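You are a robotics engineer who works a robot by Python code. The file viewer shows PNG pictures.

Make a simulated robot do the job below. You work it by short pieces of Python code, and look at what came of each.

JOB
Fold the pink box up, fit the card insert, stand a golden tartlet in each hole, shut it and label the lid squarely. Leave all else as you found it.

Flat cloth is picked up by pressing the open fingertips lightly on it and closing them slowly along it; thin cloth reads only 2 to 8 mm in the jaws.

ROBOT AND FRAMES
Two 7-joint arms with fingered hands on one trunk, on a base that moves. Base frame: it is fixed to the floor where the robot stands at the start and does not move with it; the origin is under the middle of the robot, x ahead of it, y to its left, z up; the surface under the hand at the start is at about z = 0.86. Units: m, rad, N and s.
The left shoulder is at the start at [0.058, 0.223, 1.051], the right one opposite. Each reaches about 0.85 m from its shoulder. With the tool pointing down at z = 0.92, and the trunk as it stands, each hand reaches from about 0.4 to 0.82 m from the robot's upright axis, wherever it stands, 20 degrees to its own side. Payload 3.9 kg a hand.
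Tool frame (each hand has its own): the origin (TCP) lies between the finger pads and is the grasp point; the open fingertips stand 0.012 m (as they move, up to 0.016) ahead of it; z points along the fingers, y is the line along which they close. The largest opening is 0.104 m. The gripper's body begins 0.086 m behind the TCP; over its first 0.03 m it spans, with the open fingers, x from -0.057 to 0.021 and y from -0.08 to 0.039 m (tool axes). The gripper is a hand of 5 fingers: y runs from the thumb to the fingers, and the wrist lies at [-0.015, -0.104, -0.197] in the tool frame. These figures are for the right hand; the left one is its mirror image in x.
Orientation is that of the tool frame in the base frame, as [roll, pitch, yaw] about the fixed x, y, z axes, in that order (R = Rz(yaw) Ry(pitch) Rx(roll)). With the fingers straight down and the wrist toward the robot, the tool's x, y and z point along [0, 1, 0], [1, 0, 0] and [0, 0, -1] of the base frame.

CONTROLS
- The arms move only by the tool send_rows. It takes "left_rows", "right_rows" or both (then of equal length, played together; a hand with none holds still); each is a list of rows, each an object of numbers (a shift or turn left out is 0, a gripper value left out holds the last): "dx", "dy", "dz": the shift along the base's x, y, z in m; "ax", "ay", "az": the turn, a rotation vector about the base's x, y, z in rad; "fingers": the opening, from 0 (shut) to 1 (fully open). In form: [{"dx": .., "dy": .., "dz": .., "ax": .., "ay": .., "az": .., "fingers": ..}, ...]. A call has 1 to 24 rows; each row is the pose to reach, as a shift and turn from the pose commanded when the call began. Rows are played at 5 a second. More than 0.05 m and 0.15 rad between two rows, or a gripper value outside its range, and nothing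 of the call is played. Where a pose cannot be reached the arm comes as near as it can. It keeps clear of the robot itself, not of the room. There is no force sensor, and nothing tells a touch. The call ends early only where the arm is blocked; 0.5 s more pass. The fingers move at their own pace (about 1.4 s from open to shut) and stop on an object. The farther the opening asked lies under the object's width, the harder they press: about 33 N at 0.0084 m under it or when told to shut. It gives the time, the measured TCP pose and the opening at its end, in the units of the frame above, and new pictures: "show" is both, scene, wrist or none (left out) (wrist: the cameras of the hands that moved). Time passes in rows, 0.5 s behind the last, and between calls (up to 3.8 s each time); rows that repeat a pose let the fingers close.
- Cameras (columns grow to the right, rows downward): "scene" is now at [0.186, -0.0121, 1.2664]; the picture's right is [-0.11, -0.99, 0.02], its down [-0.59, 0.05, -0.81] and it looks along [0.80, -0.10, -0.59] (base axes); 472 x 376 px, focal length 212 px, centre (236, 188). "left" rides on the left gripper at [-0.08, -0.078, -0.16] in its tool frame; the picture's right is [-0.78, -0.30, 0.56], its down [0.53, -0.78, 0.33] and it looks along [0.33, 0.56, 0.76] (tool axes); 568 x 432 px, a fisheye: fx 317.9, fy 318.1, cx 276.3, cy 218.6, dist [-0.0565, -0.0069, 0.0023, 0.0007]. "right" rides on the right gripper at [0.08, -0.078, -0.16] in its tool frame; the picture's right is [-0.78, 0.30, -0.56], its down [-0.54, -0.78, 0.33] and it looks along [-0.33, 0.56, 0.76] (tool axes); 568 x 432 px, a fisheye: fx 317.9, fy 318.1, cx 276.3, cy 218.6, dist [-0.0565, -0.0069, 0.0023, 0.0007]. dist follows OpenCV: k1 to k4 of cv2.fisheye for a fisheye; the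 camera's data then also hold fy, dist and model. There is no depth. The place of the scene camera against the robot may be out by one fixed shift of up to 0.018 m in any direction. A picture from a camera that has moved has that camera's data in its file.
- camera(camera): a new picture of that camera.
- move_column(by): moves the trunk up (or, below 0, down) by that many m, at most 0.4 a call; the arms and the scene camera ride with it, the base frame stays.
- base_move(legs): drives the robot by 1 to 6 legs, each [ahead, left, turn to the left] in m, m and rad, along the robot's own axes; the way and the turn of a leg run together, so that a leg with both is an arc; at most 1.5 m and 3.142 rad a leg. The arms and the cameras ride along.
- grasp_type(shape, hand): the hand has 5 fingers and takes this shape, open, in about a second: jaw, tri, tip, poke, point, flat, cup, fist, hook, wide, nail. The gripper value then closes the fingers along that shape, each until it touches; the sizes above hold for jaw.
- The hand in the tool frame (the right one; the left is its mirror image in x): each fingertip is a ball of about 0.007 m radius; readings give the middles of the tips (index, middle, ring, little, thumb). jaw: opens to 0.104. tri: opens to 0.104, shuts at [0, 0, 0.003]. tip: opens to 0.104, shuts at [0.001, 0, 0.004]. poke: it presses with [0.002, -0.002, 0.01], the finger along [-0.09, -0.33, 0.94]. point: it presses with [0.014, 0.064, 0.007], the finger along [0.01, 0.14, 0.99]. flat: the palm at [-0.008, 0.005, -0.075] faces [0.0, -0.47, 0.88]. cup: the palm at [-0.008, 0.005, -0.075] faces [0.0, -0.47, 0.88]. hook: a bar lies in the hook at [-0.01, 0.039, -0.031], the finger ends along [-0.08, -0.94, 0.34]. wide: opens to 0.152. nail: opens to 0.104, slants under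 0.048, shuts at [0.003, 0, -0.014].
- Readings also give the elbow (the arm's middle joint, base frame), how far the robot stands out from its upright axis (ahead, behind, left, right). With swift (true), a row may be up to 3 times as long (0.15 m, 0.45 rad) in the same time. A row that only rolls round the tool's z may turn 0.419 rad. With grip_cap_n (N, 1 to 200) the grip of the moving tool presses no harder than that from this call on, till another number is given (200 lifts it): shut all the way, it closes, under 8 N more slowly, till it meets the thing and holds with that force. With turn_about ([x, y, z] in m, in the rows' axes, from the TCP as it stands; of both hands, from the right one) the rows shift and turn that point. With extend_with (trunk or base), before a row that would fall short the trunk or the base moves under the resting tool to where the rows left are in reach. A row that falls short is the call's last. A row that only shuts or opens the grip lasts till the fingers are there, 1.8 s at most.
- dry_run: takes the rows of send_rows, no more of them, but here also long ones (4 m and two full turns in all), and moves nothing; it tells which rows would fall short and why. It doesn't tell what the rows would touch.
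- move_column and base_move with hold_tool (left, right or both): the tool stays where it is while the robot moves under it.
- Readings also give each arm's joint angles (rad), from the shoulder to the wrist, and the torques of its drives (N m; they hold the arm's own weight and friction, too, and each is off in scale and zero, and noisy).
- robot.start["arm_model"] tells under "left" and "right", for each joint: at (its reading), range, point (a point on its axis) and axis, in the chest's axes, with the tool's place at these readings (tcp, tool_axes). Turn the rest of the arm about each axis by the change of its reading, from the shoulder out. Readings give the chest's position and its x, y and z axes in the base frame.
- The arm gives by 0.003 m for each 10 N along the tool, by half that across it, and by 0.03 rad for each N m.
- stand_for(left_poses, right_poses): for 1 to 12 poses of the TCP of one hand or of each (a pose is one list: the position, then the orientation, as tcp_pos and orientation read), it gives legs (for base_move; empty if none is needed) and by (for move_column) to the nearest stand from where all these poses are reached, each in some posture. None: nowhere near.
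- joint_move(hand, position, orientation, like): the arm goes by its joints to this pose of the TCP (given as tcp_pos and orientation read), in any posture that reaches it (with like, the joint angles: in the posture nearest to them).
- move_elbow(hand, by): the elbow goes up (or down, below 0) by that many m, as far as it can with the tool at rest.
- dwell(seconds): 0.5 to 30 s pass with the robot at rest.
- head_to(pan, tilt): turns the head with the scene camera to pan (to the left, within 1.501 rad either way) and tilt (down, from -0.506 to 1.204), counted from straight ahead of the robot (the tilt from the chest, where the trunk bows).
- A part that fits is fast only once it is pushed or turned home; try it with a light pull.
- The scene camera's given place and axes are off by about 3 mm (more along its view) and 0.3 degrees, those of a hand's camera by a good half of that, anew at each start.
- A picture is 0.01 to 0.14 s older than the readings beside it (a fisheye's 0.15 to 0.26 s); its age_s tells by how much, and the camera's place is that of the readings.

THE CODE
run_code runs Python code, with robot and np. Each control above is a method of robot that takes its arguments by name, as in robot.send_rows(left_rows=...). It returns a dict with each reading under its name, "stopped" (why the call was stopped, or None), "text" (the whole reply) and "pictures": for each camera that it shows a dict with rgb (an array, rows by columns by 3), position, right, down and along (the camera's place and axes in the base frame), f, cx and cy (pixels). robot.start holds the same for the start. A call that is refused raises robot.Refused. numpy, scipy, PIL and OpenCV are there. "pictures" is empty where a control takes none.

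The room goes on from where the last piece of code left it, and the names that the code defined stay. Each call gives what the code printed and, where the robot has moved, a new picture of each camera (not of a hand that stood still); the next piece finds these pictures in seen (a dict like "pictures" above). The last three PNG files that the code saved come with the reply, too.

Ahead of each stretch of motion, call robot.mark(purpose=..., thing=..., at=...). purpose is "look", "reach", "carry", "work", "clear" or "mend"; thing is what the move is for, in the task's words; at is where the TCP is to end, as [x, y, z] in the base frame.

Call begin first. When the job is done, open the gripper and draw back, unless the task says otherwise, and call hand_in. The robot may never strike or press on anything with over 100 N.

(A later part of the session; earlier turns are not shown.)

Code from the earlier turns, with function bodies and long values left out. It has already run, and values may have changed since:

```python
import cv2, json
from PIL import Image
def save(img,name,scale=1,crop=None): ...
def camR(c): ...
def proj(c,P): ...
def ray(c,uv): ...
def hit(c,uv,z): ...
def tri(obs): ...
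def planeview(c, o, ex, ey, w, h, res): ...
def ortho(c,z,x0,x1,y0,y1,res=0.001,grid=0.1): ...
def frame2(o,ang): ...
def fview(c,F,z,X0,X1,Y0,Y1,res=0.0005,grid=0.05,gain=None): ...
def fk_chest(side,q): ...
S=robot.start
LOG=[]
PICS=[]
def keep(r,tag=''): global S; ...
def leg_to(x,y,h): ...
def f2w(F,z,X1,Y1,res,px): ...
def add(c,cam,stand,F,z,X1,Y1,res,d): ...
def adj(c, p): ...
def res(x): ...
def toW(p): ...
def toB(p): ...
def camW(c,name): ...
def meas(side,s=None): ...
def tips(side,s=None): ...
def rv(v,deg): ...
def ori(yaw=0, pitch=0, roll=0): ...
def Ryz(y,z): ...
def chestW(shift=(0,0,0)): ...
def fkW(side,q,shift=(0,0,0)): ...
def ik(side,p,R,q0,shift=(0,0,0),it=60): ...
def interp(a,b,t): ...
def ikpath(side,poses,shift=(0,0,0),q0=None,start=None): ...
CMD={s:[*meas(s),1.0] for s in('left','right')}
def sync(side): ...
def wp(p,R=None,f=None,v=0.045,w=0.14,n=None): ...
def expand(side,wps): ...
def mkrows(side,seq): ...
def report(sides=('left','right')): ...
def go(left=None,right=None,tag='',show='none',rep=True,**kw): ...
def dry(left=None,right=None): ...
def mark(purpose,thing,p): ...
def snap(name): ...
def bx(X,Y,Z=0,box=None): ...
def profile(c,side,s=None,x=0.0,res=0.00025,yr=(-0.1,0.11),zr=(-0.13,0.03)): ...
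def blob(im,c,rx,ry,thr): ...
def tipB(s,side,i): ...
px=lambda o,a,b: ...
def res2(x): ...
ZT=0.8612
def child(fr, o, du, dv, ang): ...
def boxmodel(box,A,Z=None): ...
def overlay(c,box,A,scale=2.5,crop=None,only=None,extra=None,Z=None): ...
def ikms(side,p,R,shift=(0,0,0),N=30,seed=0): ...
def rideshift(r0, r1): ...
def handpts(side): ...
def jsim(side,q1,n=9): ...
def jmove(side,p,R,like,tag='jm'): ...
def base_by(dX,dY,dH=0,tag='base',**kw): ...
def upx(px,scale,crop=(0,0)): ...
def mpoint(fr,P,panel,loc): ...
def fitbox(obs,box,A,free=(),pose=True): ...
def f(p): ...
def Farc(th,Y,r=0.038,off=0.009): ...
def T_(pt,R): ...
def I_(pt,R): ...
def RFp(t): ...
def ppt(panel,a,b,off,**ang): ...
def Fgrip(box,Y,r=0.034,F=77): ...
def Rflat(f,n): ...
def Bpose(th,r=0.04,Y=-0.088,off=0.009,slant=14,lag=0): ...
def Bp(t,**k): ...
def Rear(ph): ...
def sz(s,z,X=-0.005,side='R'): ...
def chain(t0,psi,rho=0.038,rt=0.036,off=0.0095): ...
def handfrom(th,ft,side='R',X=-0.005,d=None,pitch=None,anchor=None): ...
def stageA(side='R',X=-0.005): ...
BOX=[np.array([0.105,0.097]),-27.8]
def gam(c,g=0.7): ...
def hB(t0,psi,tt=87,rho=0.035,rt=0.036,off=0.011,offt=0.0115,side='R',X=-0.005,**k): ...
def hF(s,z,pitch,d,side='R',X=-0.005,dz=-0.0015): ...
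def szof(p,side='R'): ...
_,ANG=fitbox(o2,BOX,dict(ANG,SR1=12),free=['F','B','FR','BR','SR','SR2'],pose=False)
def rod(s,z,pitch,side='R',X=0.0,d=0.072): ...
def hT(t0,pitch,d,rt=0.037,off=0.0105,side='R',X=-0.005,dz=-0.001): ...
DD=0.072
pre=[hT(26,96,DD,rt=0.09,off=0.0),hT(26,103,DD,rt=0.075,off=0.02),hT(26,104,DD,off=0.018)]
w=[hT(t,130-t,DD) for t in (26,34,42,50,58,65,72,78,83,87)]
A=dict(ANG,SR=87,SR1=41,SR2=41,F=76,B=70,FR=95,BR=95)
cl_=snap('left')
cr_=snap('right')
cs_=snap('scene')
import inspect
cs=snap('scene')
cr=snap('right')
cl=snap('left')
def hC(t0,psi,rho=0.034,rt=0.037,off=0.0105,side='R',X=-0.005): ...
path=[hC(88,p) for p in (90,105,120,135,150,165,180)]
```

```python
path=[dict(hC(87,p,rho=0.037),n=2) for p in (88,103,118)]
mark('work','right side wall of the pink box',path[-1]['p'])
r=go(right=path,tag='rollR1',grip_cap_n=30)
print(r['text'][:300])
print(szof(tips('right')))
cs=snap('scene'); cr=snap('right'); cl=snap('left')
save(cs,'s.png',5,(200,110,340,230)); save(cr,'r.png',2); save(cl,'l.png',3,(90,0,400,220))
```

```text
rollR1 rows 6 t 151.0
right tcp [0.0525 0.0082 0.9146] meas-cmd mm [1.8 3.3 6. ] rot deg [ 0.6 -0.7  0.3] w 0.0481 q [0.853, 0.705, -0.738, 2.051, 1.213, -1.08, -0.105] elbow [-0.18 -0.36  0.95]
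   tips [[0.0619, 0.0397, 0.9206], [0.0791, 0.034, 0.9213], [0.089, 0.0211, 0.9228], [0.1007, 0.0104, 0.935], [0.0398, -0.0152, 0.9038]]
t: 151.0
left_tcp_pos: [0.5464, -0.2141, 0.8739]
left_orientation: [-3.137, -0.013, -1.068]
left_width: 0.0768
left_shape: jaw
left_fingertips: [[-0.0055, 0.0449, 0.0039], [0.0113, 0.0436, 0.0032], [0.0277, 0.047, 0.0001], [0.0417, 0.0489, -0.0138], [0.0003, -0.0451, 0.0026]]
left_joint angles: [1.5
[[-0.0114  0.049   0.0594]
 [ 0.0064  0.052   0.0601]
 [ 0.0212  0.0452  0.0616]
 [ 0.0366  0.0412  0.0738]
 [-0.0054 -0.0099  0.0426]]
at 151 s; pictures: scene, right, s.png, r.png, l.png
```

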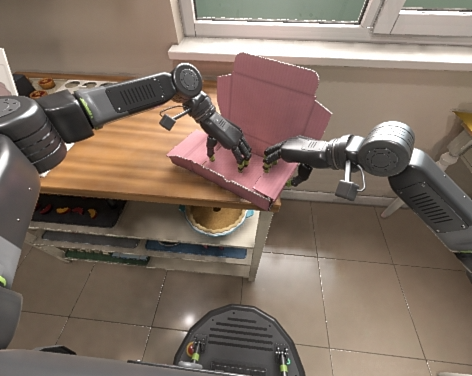

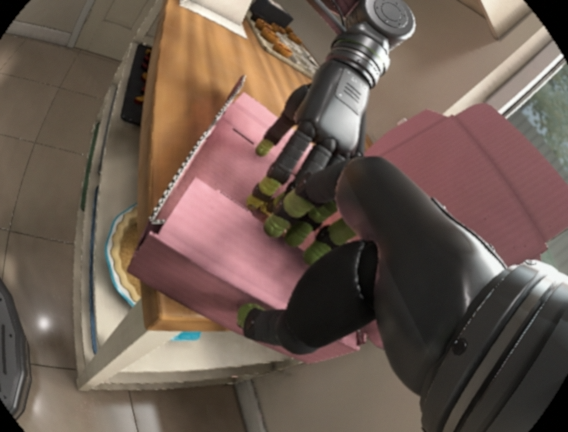

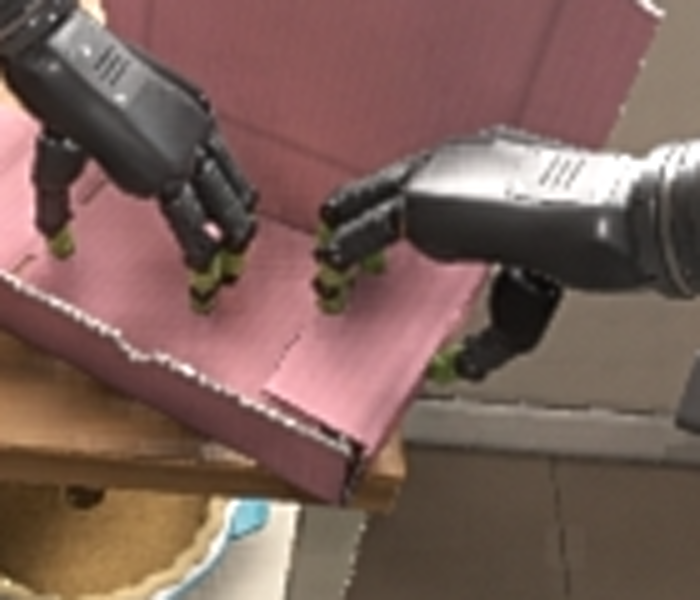

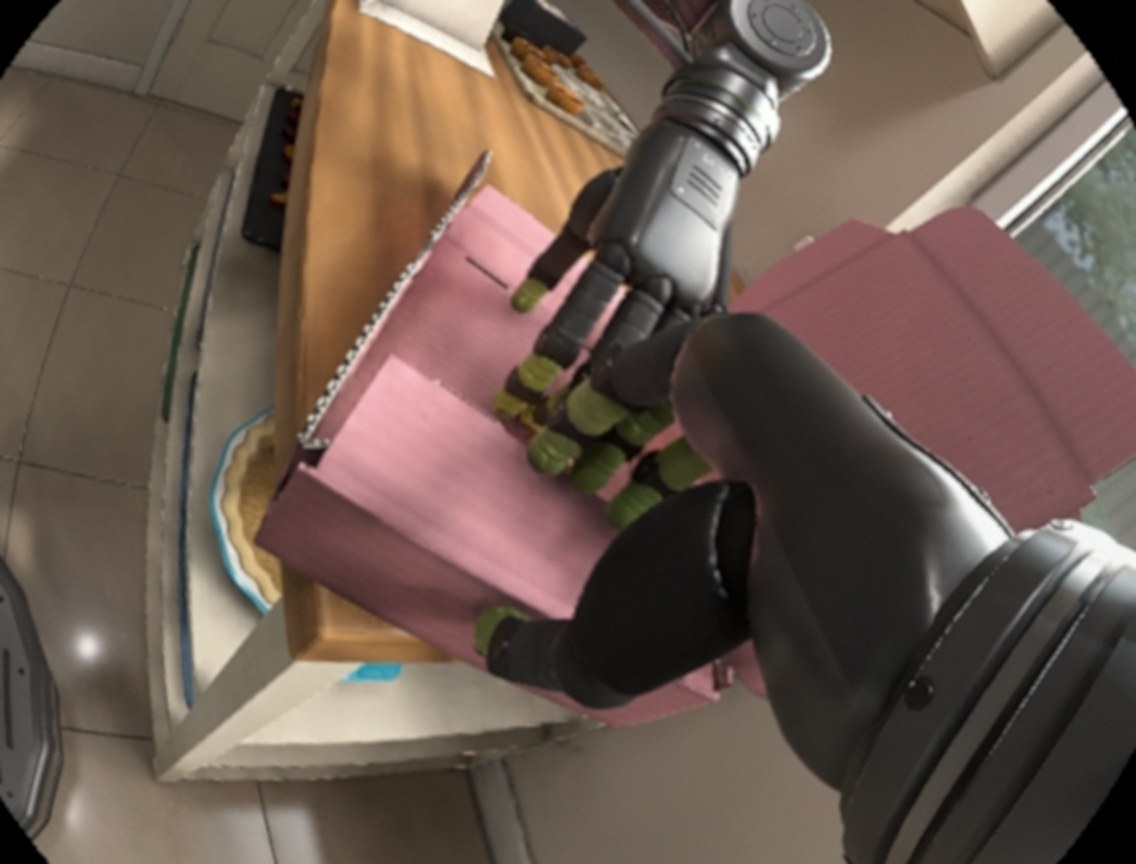

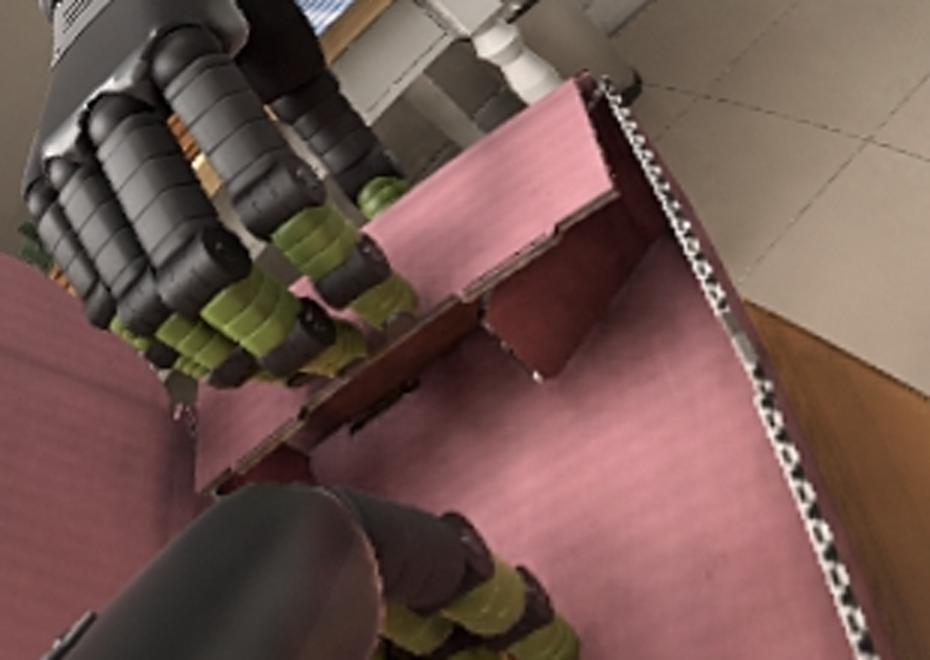

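```python
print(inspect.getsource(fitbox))
A=dict(ANG); A.update(F=88,B=85,FR=118,BR=110,SR=90,SR1=48,SR2=48)
save(gam(cl['rgb'],0.6) if 'gam' in globals() else cl,'l.png',5,(130,10,330,180))
Image.fromarray(overlay(cl,BOX,A,5,(130,10,330,180),only=['base','F','FR','BR','SR','SR1','SR2','slot1','slot3'])).save('o.png')
Image.fromarray(overlay(cr,BOX,A,3,(100,60,440,400),only=['base','F','SR','SR1','SR2'])).save('o2.png')
```

```text
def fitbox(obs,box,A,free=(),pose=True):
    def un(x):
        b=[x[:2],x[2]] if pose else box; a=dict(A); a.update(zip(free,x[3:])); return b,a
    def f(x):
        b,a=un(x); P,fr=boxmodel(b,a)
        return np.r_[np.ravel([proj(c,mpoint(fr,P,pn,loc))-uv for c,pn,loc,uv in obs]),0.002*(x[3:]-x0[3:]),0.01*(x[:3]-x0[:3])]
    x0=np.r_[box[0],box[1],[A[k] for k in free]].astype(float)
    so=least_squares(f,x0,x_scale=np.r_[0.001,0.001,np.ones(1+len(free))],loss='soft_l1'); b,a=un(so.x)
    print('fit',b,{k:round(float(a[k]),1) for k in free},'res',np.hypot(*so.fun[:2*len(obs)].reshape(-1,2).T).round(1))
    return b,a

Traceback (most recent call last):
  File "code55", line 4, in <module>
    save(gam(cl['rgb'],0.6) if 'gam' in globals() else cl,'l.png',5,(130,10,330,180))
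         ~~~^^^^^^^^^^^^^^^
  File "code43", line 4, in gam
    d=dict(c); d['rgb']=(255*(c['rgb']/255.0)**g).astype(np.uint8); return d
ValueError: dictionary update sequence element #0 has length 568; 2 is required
at 151 s; pictures: none, as the robot has not moved
```

```python
save(gam(cl,0.6),'l.png',5,(130,10,330,180))
Image.fromarray(overlay(gam(cl,0.6),BOX,A,5,(130,10,330,180),only=['base','F','FR','BR','SR','SR1','SR2','slot1','slot3'])).save('o.png')
Image.fromarray(overlay(cr,BOX,A,3,(100,60,440,400),only=['base','F','SR','SR1','SR2'])).save('o2.png')
```

```text
at 151 s; pictures: l.png, o.png, o2.png
```

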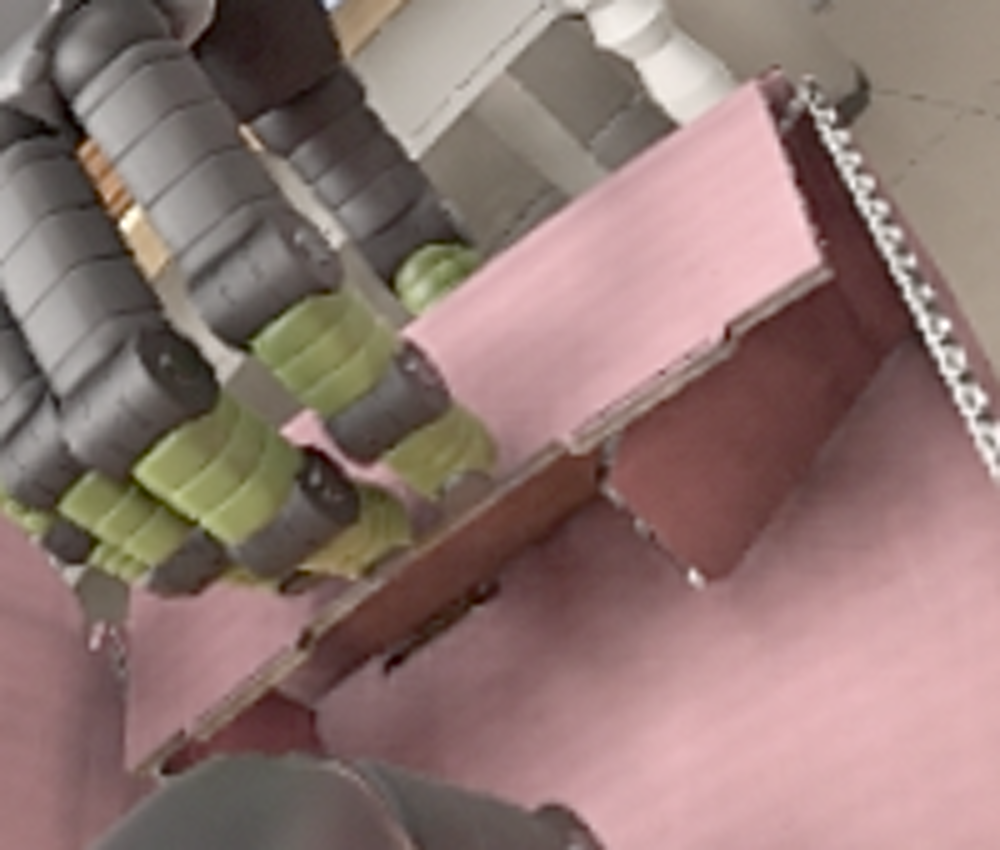

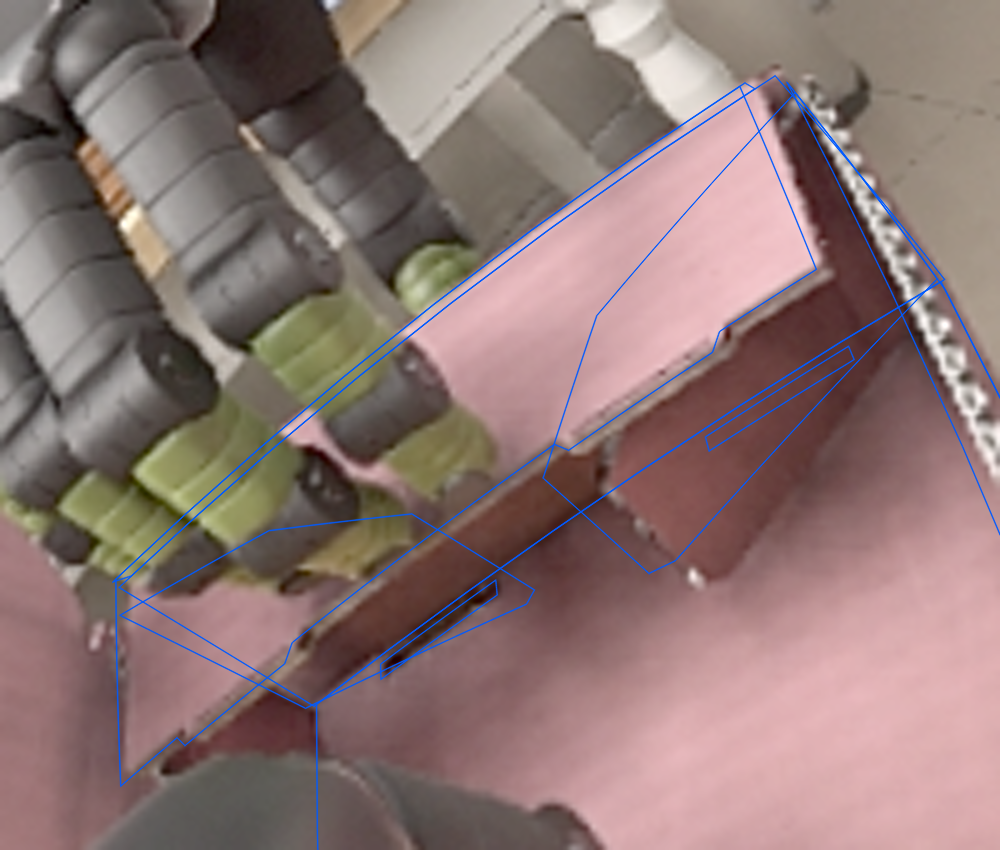

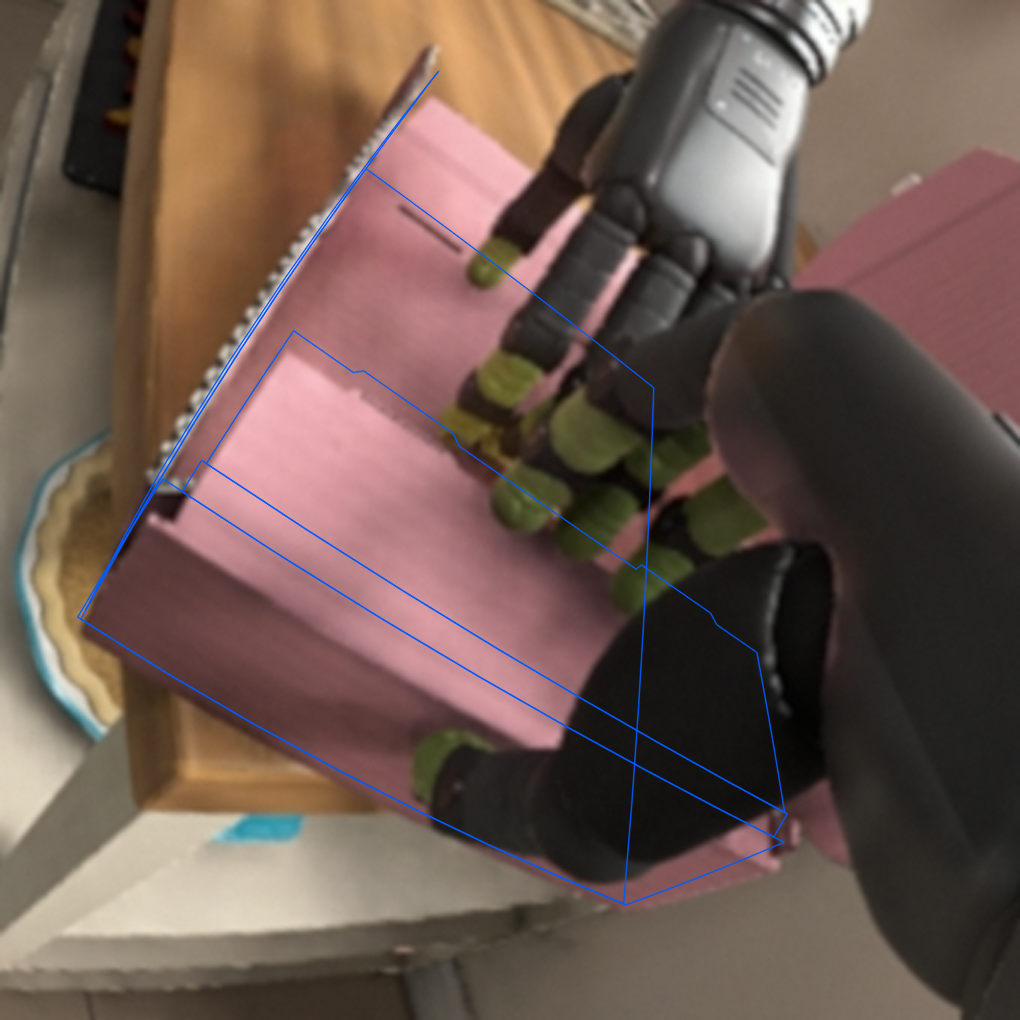

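```python
p0,R0,f0=CMD['right']
es=sz(1,0)-sz(0,0)
pe=p0-es*0.016+np.array([0,0,0.003])
mark('mend','right ears of the pink box',pe)
r=go(right=[wp(pe,R0,f0,n=4)],tag='dragout')
print(szof(tips('right')))
cs=snap('scene'); cr=snap('right'); cl=snap('left')
save(cs,'s.png',5,(200,110,340,230)); save(cr,'r.png',3,(100,60,440,400)); save(gam(cl,0.6),'l.png',5,(130,10,330,180))
```

```text
dragout rows 4 t 152.5
right tcp [ 0.0462 -0.0049  0.9129] meas-cmd mm [2.9 4.4 1.3] rot deg [ 0.8 -1.   0.3] w 0.0462 q [0.827, 0.754, -0.714, 2.077, 1.246, -1.063, -0.129] elbow [-0.19 -0.37  0.95]
   tips [[0.0563, 0.0285, 0.9184], [0.0733, 0.0229, 0.9194], [0.0836, 0.008, 0.92], [0.0945, -0.0027, 0.9328], [0.0363, -0.0258, 0.9037]]
[[-0.0111  0.0365  0.0572]
 [ 0.0065  0.0395  0.0582]
 [ 0.0226  0.0311  0.0588]
 [ 0.0372  0.0266  0.0716]
 [-0.0035 -0.0209  0.0425]]
at 153 s; pictures: scene, right, s.png, r.png, l.png
```

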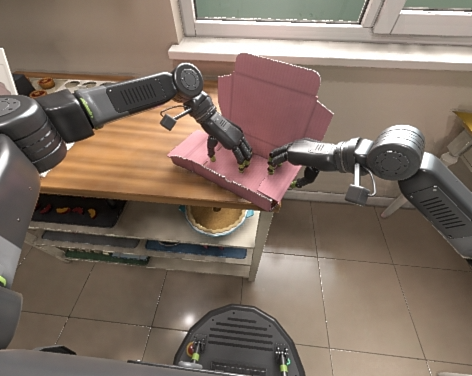

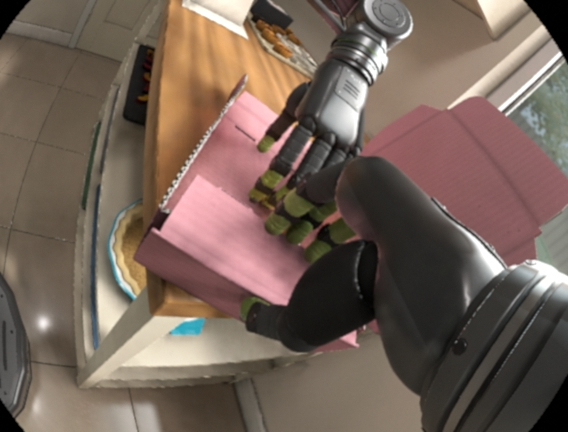

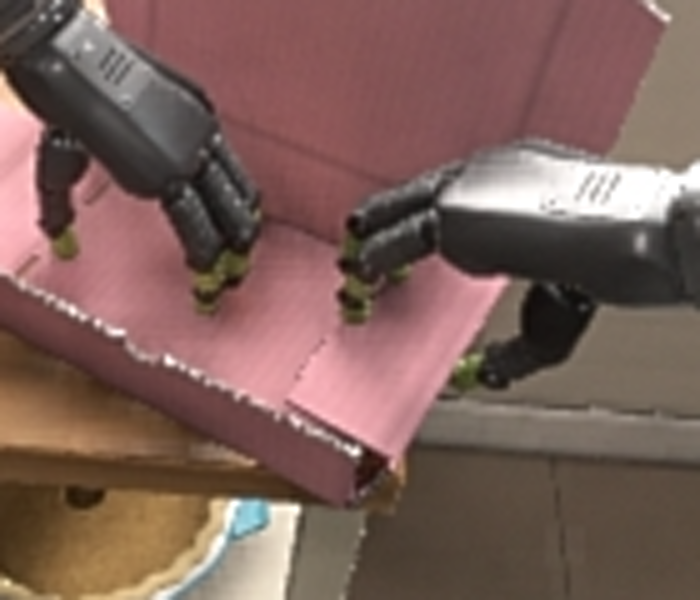

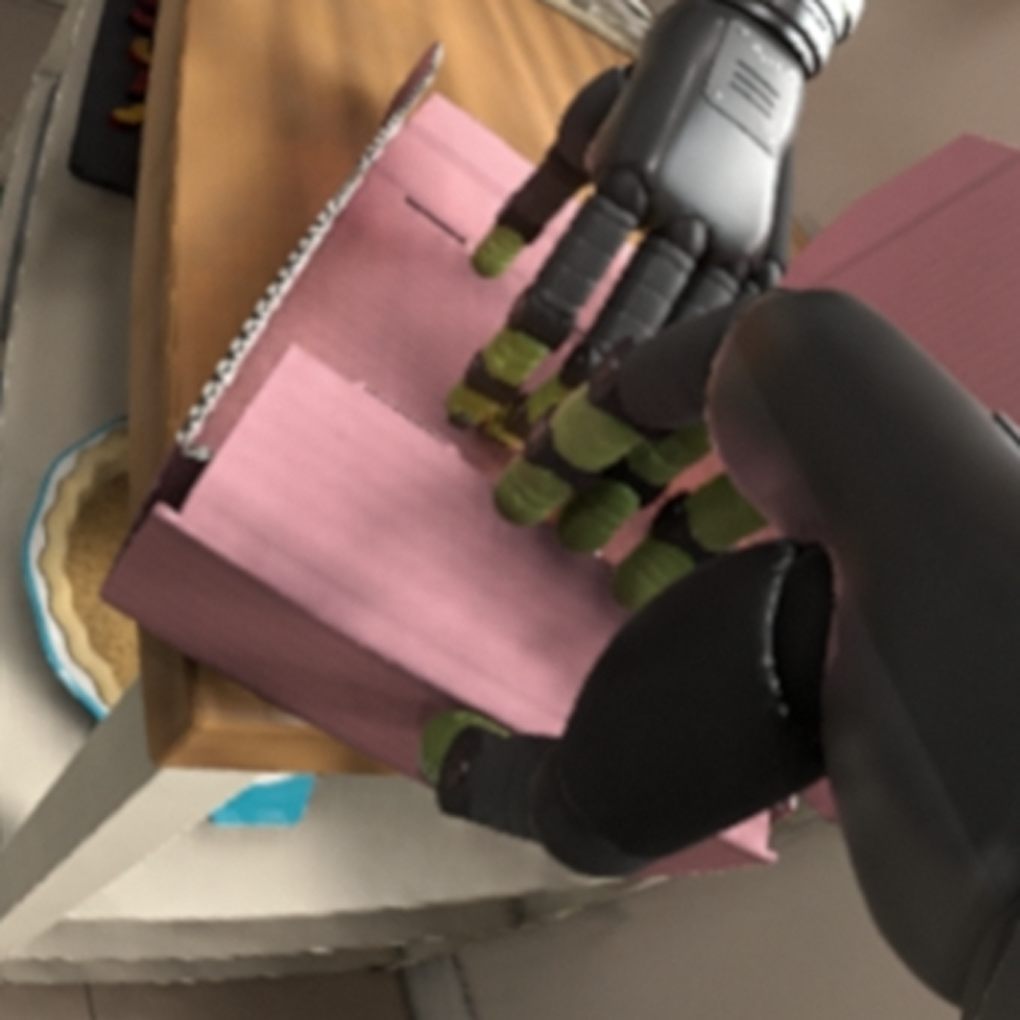

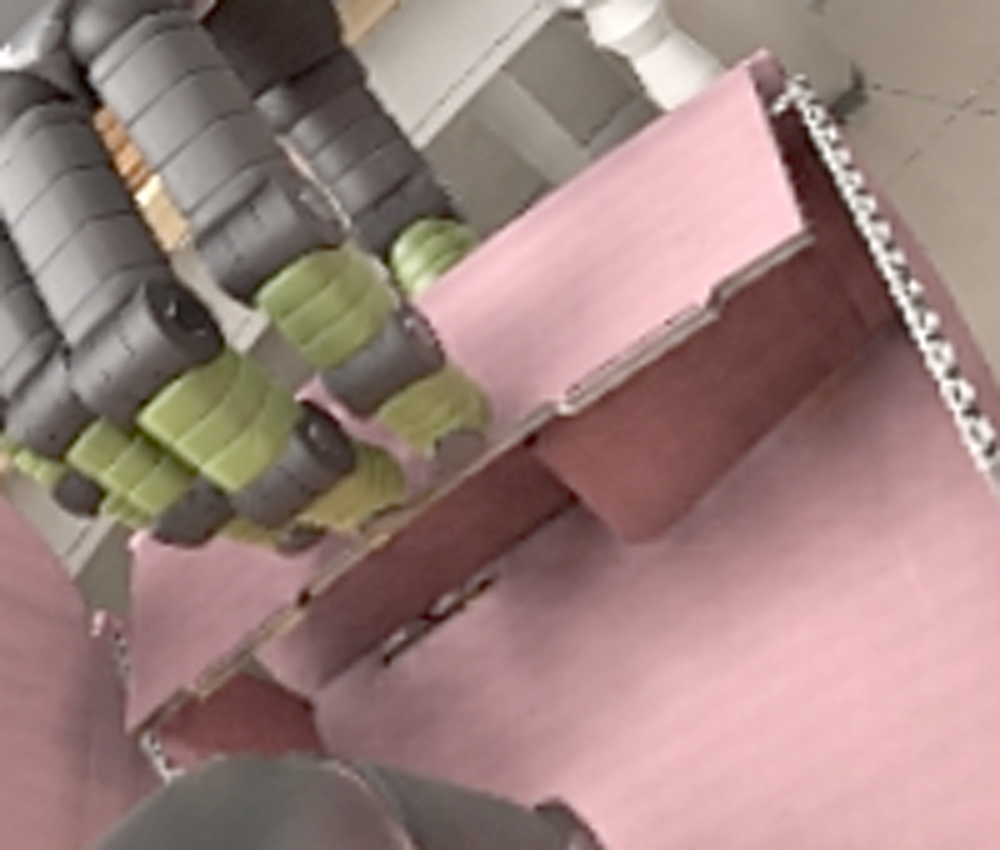

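```python
A.update(F=90,B=88,FR=112,BR=155,SR=78,SR1=55,SR2=54)
crop=(110,90,260,200)
ex={}
for e in (140,150,160,170):
    P,_=boxmodel(BOX,dict(A,BR=e)); ex['b%d'%e]=P['BR']
    print(e,((proj(cl,P['BR'])-crop[:2]+0.5)*7-0.5).round().tolist())
save(gam(cl,0.6),'l.png',7,crop)
Image.fromarray(overlay(gam(cl,0.6),BOX,A,7,crop,only=['base','B','SR2','slot1'],extra=ex)).save('o.png')
Image.fromarray(overlay(gam(cl,0.6),BOX,A,5,(130,10,330,180),only=['base','F','FR','BR','SR','SR1','SR2','slot1','slot3'])).save('o2.png')
```

```text
140 [[569.0, 429.0], [801.0, 549.0], [806.0, 551.0], [630.0, 450.0], [463.0, 361.0], [317.0, 288.0]]
150 [[569.0, 429.0], [749.0, 632.0], [749.0, 641.0], [570.0, 547.0], [425.0, 422.0], [317.0, 288.0]]
160 [[569.0, 429.0], [691.0, 707.0], [687.0, 722.0], [506.0, 635.0], [386.0, 479.0], [317.0, 288.0]]
170 [[569.0, 429.0], [631.0, 770.0], [622.0, 790.0], [442.0, 709.0], [345.0, 529.0], [317.0, 288.0]]
at 153 s; pictures: l.png, o.png, o2.png
```

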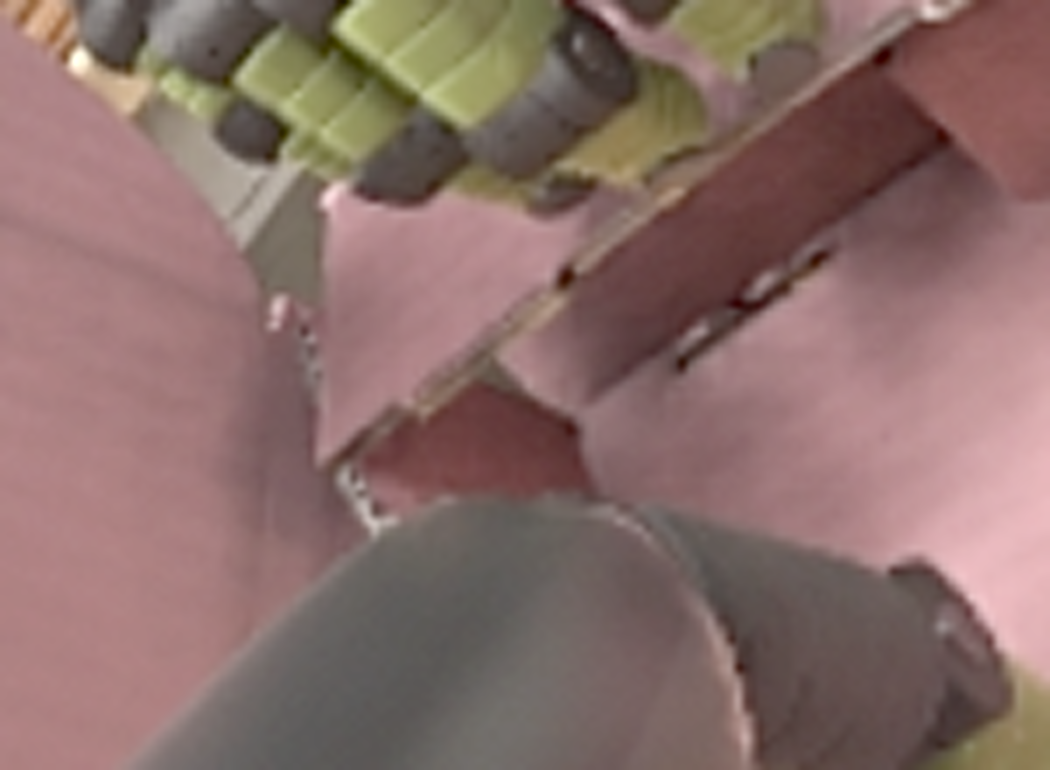

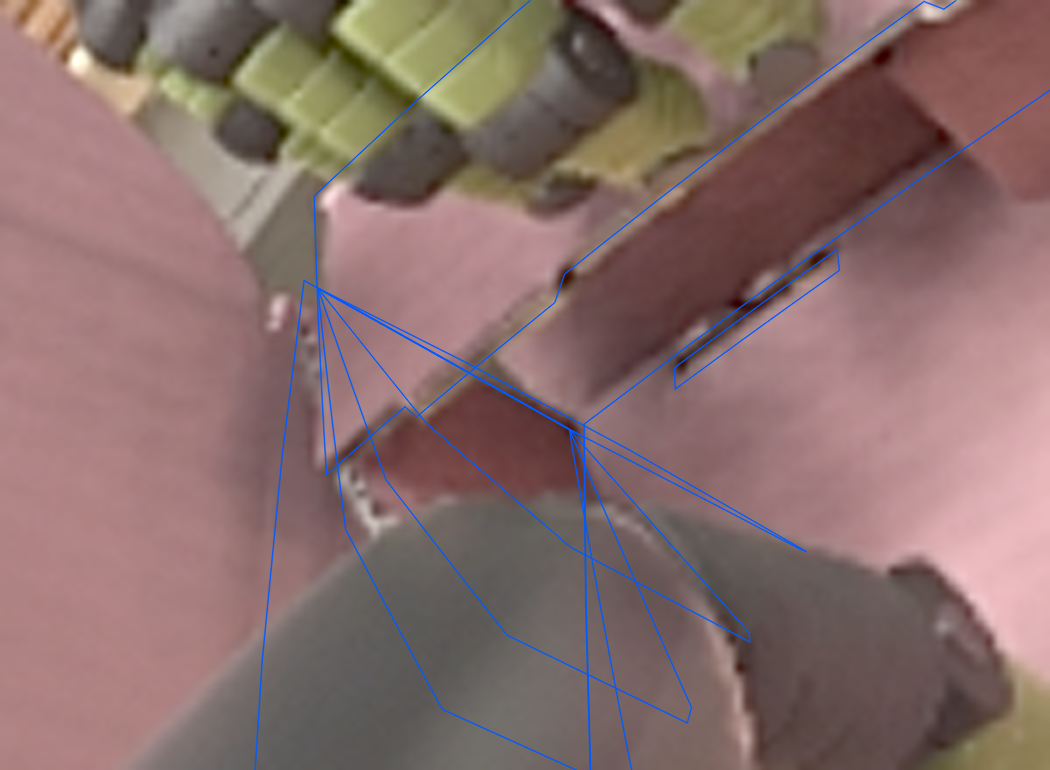

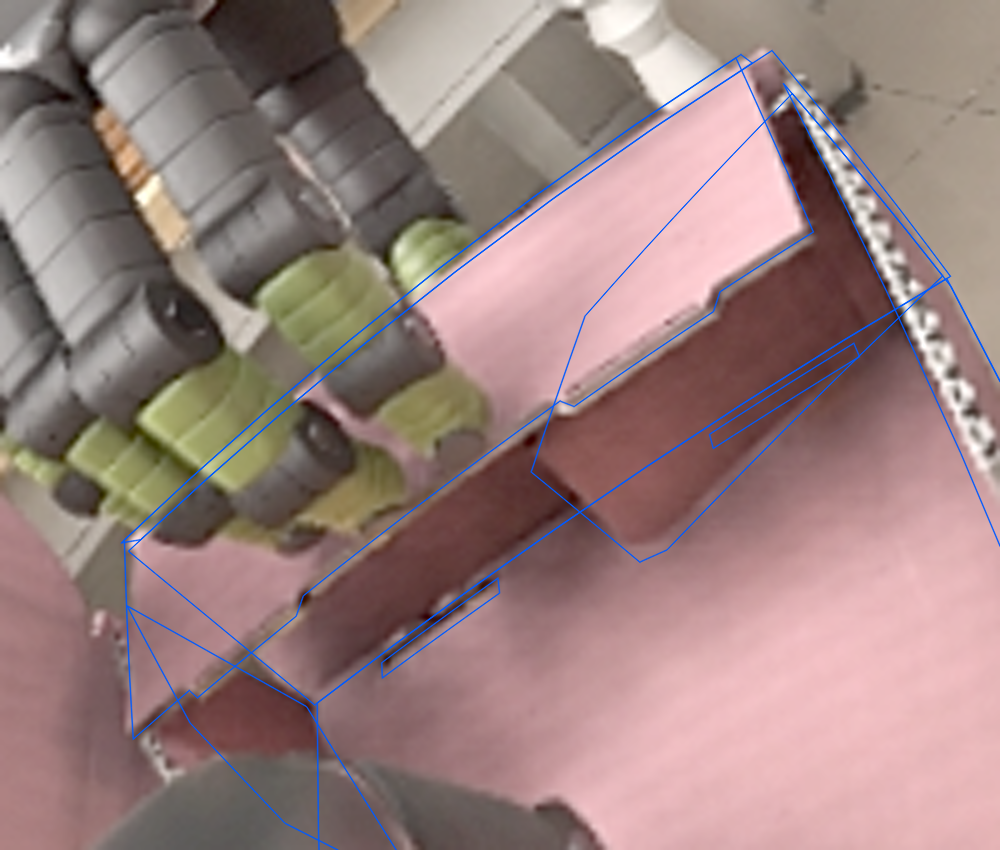

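```python
print([(l[0],l[1]['t']) for l in LOG])
print([(p[0],p[1],p[3]['t']) for p in PICS if p[1]=='scene'])
```

```text
[('col', 2.4), ('base1', 5.0), ('head1', 6.2), ('Ldown', 10.1), ('drag1', 13.5), ('Lup', 15.4), ('col2', 17.0), ('jm', 22.0), ('preEar', 25.1), ('pinchEar', 27.8), ('drag2', 31.4), ('base2', 33.2), ('square', 34.3), ('Lhold', 35.9), ('Fup', 40.1), ('Fback', 42.1), ('Lhold2', 44.6), ('Fup2', 48.2), ('Fup3', 52.4), ('Fback2', 55.2), ('Fup4', 62.6), ('Fup5', 65.8), ('Fback3', 68.1), ('earFR', 71.9), ('earFRback', 74.2), ('LtoF', 80.6), ('LpinchF', 82.5), ('turn1', 85.5), ('flat', 86.4), ('turn2', 87.7), ('Lhold3', 92.5), ('Bpre', 96.6), ('Bpre', 99.8), ('Bup1', 103.5), ('Bup2', 105.5), ('Bback', 109.0), ('Lhold4', 113.9), ('jaw', 114.8), ('earBRpre', 118.9), ('earBR', 123.5), ('SRpre', 128.7), ('SRA', 131.7), ('SRA2', 132.5), ('SRB', 135.2), ('SRB2', 137.6), ('SRrel', 139.8), ('SRrod', 141.7), ('SRrod2', 143.5), ('SRrod3', 145.7), ('SRA3', 149.2), ('rollR1', 151.0), ('dragout', 152.5)]
[('base1', 'scene', 5.0), ('head1', 'scene', 6.2), ('base2', 'scene', 33.2), ('snap', 'scene', 35.9), ('snap', 'scene', 42.1), ('snap', 'scene', 55.2), ('snap', 'scene', 68.1), ('snap', 'scene', 74.2), ('snap', 'scene', 85.5), ('snap', 'scene', 86.4), ('snap', 'scene', 87.7), ('snap', 'scene', 103.5), ('snap', 'scene', 105.5), ('snap', 'scene', 109.0), ('snap', 'scene', 128.7), ('snap', 'scene', 131.7), ('snap', 'scene', 132.5), ('snap', 'scene', 135.2), ('snap', 'scene', 137.6), ('snap', 'scene', 139.8), ('snap', 'scene', 141.7), ('snap', 'scene', 143.5), ('snap', 'scene', 145.7), ('snap', 'scene', 149.2), ('snap', 'scene', 149.2), ('snap', 'scene', 151.0), ('snap', 'scene', 152.5)]
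at 153 s; pictures: none, as the robot has not moved
```

```python
ims=[]
for t in (103.5,105.5,109.0,128.7,132.5,135.2,139.8,145.7,149.2):
    p=[p for p in PICS if p[1]=='scene' and p[3]['t']==t][0]
    im=cv2.resize(np.ascontiguousarray(p[2]['rgb'][40:240,150:370]),None,fx=2.2,fy=2.2,interpolation=cv2.INTER_CUBIC)
    cv2.putText(im,str(t),(5,20),0,0.7,(255,255,0),2); ims.append(im)
Image.fromarray(np.vstack([np.hstack(ims[i:i+3]) for i in (0,3,6)])).save('h.png')
```

```text
at 153 s; pictures: h.png
```

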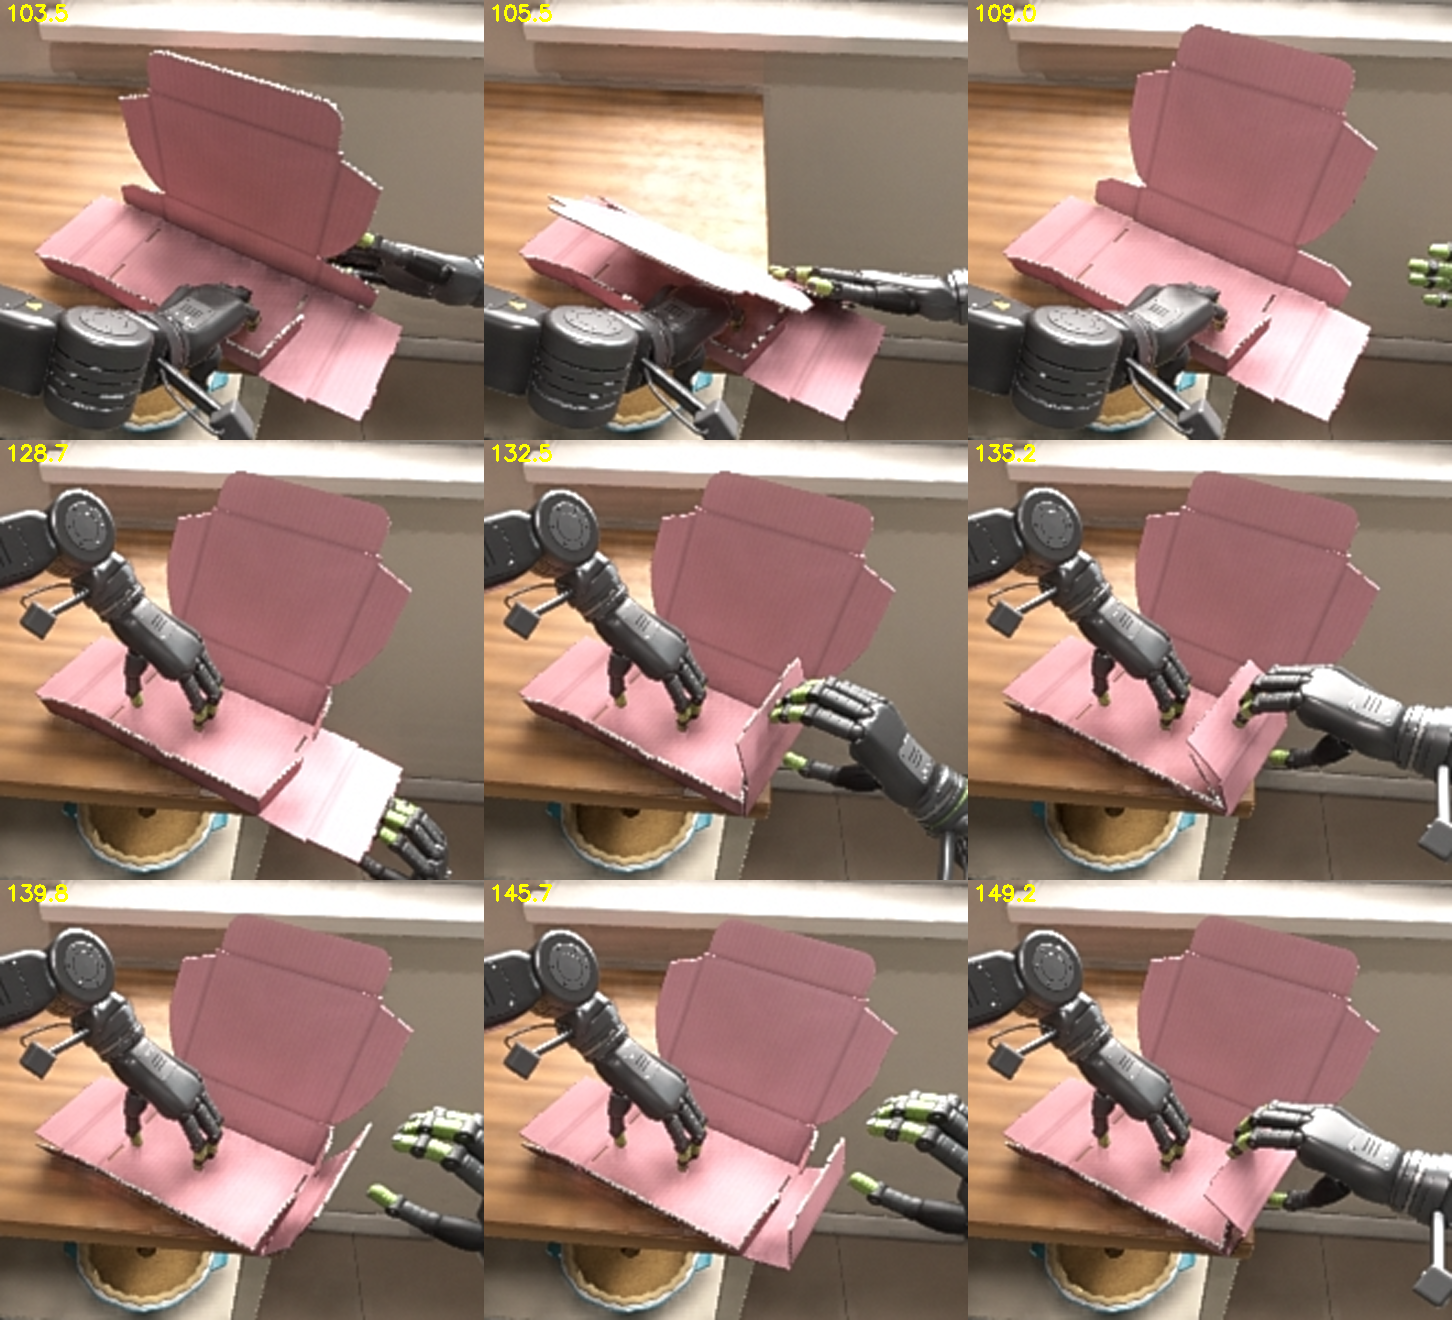

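```python
ANG.update(F=90,B=87,FR=112,BR=165,SR=78,SR1=55,SR2=54,FL=0,BL=0)
SPH=np.array([[-0.006,0.004,0.003],[0.010,0.004,0.003],[0.027,0.005,0.0],[0.042,0.007,-0.012],[0,-0.004,0.002]])
def earpose(panel,e,hd,pitch=0,roll=0,a=0.052,z=0.025,off=0.0095):
    fr=boxmodel(BOX,{**ANG,panel:e})[1][panel]; R=ori(BOX[1]+hd,pitch,roll)
    o=SPH@R.T; d=o@fr[3]; w=np.exp((d-d.max())/0.005); w/=w.sum()
    p=fr[0]+(a-(w@o)@fr[1])*fr[1]-(off+d.max())*fr[3]; p[2]=ZT+z
    return wp(p,R,0.0,v=0.04)
def inbox(p): return (np.array(p)-bx(0,0,0))@rv([0,0,1],BOX[1])
FLs=[earpose('FL',e,h,a=a) for e,h,a in ((-12,-50,0.058),(15,-48,0.058),(45,-45,0.056),(75,-42,0.054),(105,-38,0.053),(130,-34,0.053),(148,-30,0.053),(161,-28,0.053))]
BLs=[earpose('BL',e,h,p,r_,a=a) for e,h,p,r_,a in ((-12,-8,18,-15,0.062),(15,-8,18,-15,0.06),(45,-10,18,-13,0.057),(75,-12,19,-10,0.055),(105,-15,20,-6,0.054),(130,-18,22,-3,0.053),(148,-20,24,0,0.053),(161,-20,25,0,0.053))]
for w in FLs+BLs:
    R=w['R']; print(inbox(w['p']).round(3),'wrist',inbox(w['p']+R@[0.015,-0.104,-0.197]).round(3),'knuckle',inbox(w['p']+R@[-0.021,0.04,-0.07]).round(3),inbox(w['p']+R@[0.057,0.04,-0.07]).round(3),'cam',inbox(w['p']+R@[-0.08,-0.078,-0.16]).round(3))
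Rp=ori(BOX[1]-90,0)
ikpath('left',[(w['p'],w['R']) for w in (FLs[0],FLs[3],FLs[-1],BLs[0],BLs[3],BLs[-1])]+[(bx(0,0.122,0.07),Rp),(bx(0,0.122,0.015),Rp)])
```

```text
[-0.136  0.15   0.025] wrist [-0.192  0.24   0.222] knuckle [-0.127  0.106  0.095] [-0.067  0.156  0.095] cam [-0.248  0.159  0.185]
[-0.108  0.154  0.025] wrist [-0.166  0.242  0.222] knuckle [-0.097  0.111  0.095] [-0.039  0.163  0.095] cam [-0.219  0.159  0.185]
[-0.066  0.153  0.025] wrist [-0.129  0.237  0.222] knuckle [-0.052  0.11   0.095] [0.003 0.165 0.095] cam [-0.177  0.152  0.185]
[-0.03   0.147  0.025] wrist [-0.097  0.227  0.222] knuckle [-0.014  0.104  0.095] [0.038 0.162 0.095] cam [-0.142  0.139  0.185]
[-0.024  0.12   0.025] wrist [-0.096  0.195  0.222] knuckle [-0.005  0.078  0.095] [0.043 0.14  0.095] cam [-0.134  0.105  0.185]
[-0.03   0.096  0.025] wrist [-0.108  0.167  0.222] knuckle [-0.008  0.056  0.095] [0.035 0.121 0.095] cam [-0.139  0.073  0.185]
[-0.04   0.081  0.025] wrist [-0.123  0.146  0.222] knuckle [-0.016  0.042  0.095] [0.023 0.11  0.095] cam [-0.148  0.05   0.185]
[-0.05   0.072  0.025] wrist [-0.135  0.134  0.222] knuckle [-0.024  0.035  0.095] [0.012 0.104 0.095] cam [-0.156  0.038  0.185]
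[0.1   0.161 0.025] wrist [-0.05   0.237  0.171] knuckle [0.116 0.159 0.107] [0.127 0.233 0.086] cam [-0.028  0.134  0.169]
[0.075 0.179 0.025] wrist [-0.076  0.255  0.171] knuckle [0.091 0.176 0.107] [0.101 0.251 0.086] cam [-0.054  0.152  0.169]
[0.045 0.167 0.025] wrist [-0.104  0.244  0.173] knuckle [0.06  0.162 0.107] [0.073 0.237 0.089] cam [-0.086  0.141  0.168]
[0.026 0.147 0.025] wrist [-0.124  0.221  0.172] knuckle [0.039 0.137 0.107] [0.055 0.212 0.093] cam [-0.109  0.117  0.163]
[0.021 0.119 0.025] wrist [-0.131  0.192  0.172] knuckle [0.031 0.104 0.106] [0.051 0.179 0.098] cam [-0.12   0.088  0.156]
[0.027 0.096 0.025] wrist [-0.128  0.17   0.168] knuckle [0.032 0.076 0.106] [0.056 0.151 0.102] cam [-0.122  0.067  0.148]
[0.034 0.076 0.025] wrist [-0.125  0.15   0.163] knuckle [0.035 0.054 0.105] [0.062 0.127 0.105] cam [-0.121  0.048  0.139]
[0.043 0.059 0.025] wrist [-0.119  0.133  0.16 ] knuckle [0.042 0.037 0.105] [0.068 0.11  0.105] cam [-0.115  0.031  0.137]
left err 0.000 margin 0.72 q [ 1.66  1.09 -1.71  1.77  2.02 -0.97 -0.85] elbow [-0.2   0.57  1.12] wrist [0.05 0.4  1.08]
left err 0.000 margin 0.78 q [ 1.66  0.8  -1.71  1.46  2.   -0.91 -0.73] elbow [-0.12  0.51  1.12] wrist [0.12 0.34 1.08]
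left err 0.000 margin 0.68 q [ 1.79  0.81 -1.88  1.83  1.59 -0.7   0.03] elbow [-0.13  0.52  1.15] wrist [0.05 0.28 1.08]
left err 0.000 margin 0.70 q [ 1.5   0.64 -1.61  1.17  1.98 -0.48 -0.25] elbow [-0.09  0.47  1.08] wrist [0.17 0.33 1.03]
left err 0.000 margin 0.81 q [ 1.59  0.86 -1.76  1.56  1.79 -0.36 -0.09] elbow [-0.14  0.53  1.11] wrist [0.1  0.35 1.03]
left err 0.000 margin 0.69 q [ 1.53  0.77 -1.73  1.72  1.   -0.29  0.5 ] elbow [-0.12  0.5   1.09] wrist [0.06 0.27 1.02]
left err 0.000 margin 0.40 q [ 1.66  0.41 -1.57  0.85  2.22 -1.6  -1.6 ] elbow [-0.06  0.4   1.13] wrist [0.22 0.29 1.13]
left err 0.000 margin 0.41 q [ 1.57  0.4  -1.59  0.83  2.19 -1.54 -1.66] elbow [-0.06  0.4   1.1 ] wrist [0.22 0.29 1.07]
at 153 s; pictures: none, as the robot has not moved
```

```python
p0,R0,f0=CMD['right']
pl,Rl,fl=CMD['left']
w0=FLs[0]
mark('work','front left ear of the pink box',FLs[-1]['p'])
L=[wp(pl,Rl,fl),wp(bx(-0.02,0.065,0.05),ori(BOX[1]-75),0.55),wp(bx(-0.055,0.10,0.082),ori(BOX[1]-65),0.35),wp(bx(-0.12,0.145,0.078),ori(BOX[1]-53),0.0),wp(inbox(w0['p'])[0]*0+w0['p']+[0,0,0.022],w0['R'],0.0),w0]+FLs[1:]
L+=[wp(bx(-0.03,0.085,0.05),ori(BOX[1]-24,4,-3),0),wp(bx(-0.005,0.115,0.08),ori(BOX[1]-18,10,-8),0)]
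r=go(left=L,right=[wp(p0+[0,0,-0.005],R0,f0)],tag='earFL')
print(szof(tips('right')))
cs=snap('scene'); cr=snap('right'); cl=snap('left')
Image.fromarray(overlay(cs,BOX,dict(ANG,FL=82),5,(140,100,340,230),only=['base','F','FL','BL','B','SL','SL2'])).save('s.png'); save(cr,'r.png',2); save(gam(cl,0.7),'l.png',2)
```

```text
earFL rows 20 t 157.3
left tcp [0.1534 0.2029 0.9421] meas-cmd mm [-0.8  1.8  0.9] rot deg [-0.1 -0.1  0.2] w 0.0001 q [1.775, 0.878, -1.761, 1.677, 1.803, -0.646, -0.033] elbow [-0.14  0.53  1.14]
   tips [[0.1517, 0.1932, 0.9392], [0.1599, 0.2059, 0.9392], [0.1754, 0.2194, 0.9395], [0.1874, 0.2311, 0.9486], [0.1534, 0.2018, 0.9424]]
right tcp [ 0.0455 -0.0077  0.9143] meas-cmd mm [2.2 1.6 7.7] rot deg [ 0.6 -1.  -0.5] w 0.0458 q [0.826, 0.761, -0.709, 2.089, 1.236, -1.066, -0.112] elbow [-0.19 -0.37  0.95]
   tips [[0.0557, 0.0253, 0.9209], [0.072, 0.0181, 0.9215], [0.0824, 0.0026, 0.9225], [0.0938, -0.0061, 0.9342], [0.0338, -0.0289, 0.9044]]
[[-0.0101  0.0334  0.0597]
 [ 0.0076  0.0346  0.0603]
 [ 0.0241  0.0258  0.0613]
 [ 0.0381  0.0233  0.073 ]
 [-0.0043 -0.0248  0.0432]]
at 157 s; pictures: scene, left, s.png, r.png, l.png
```

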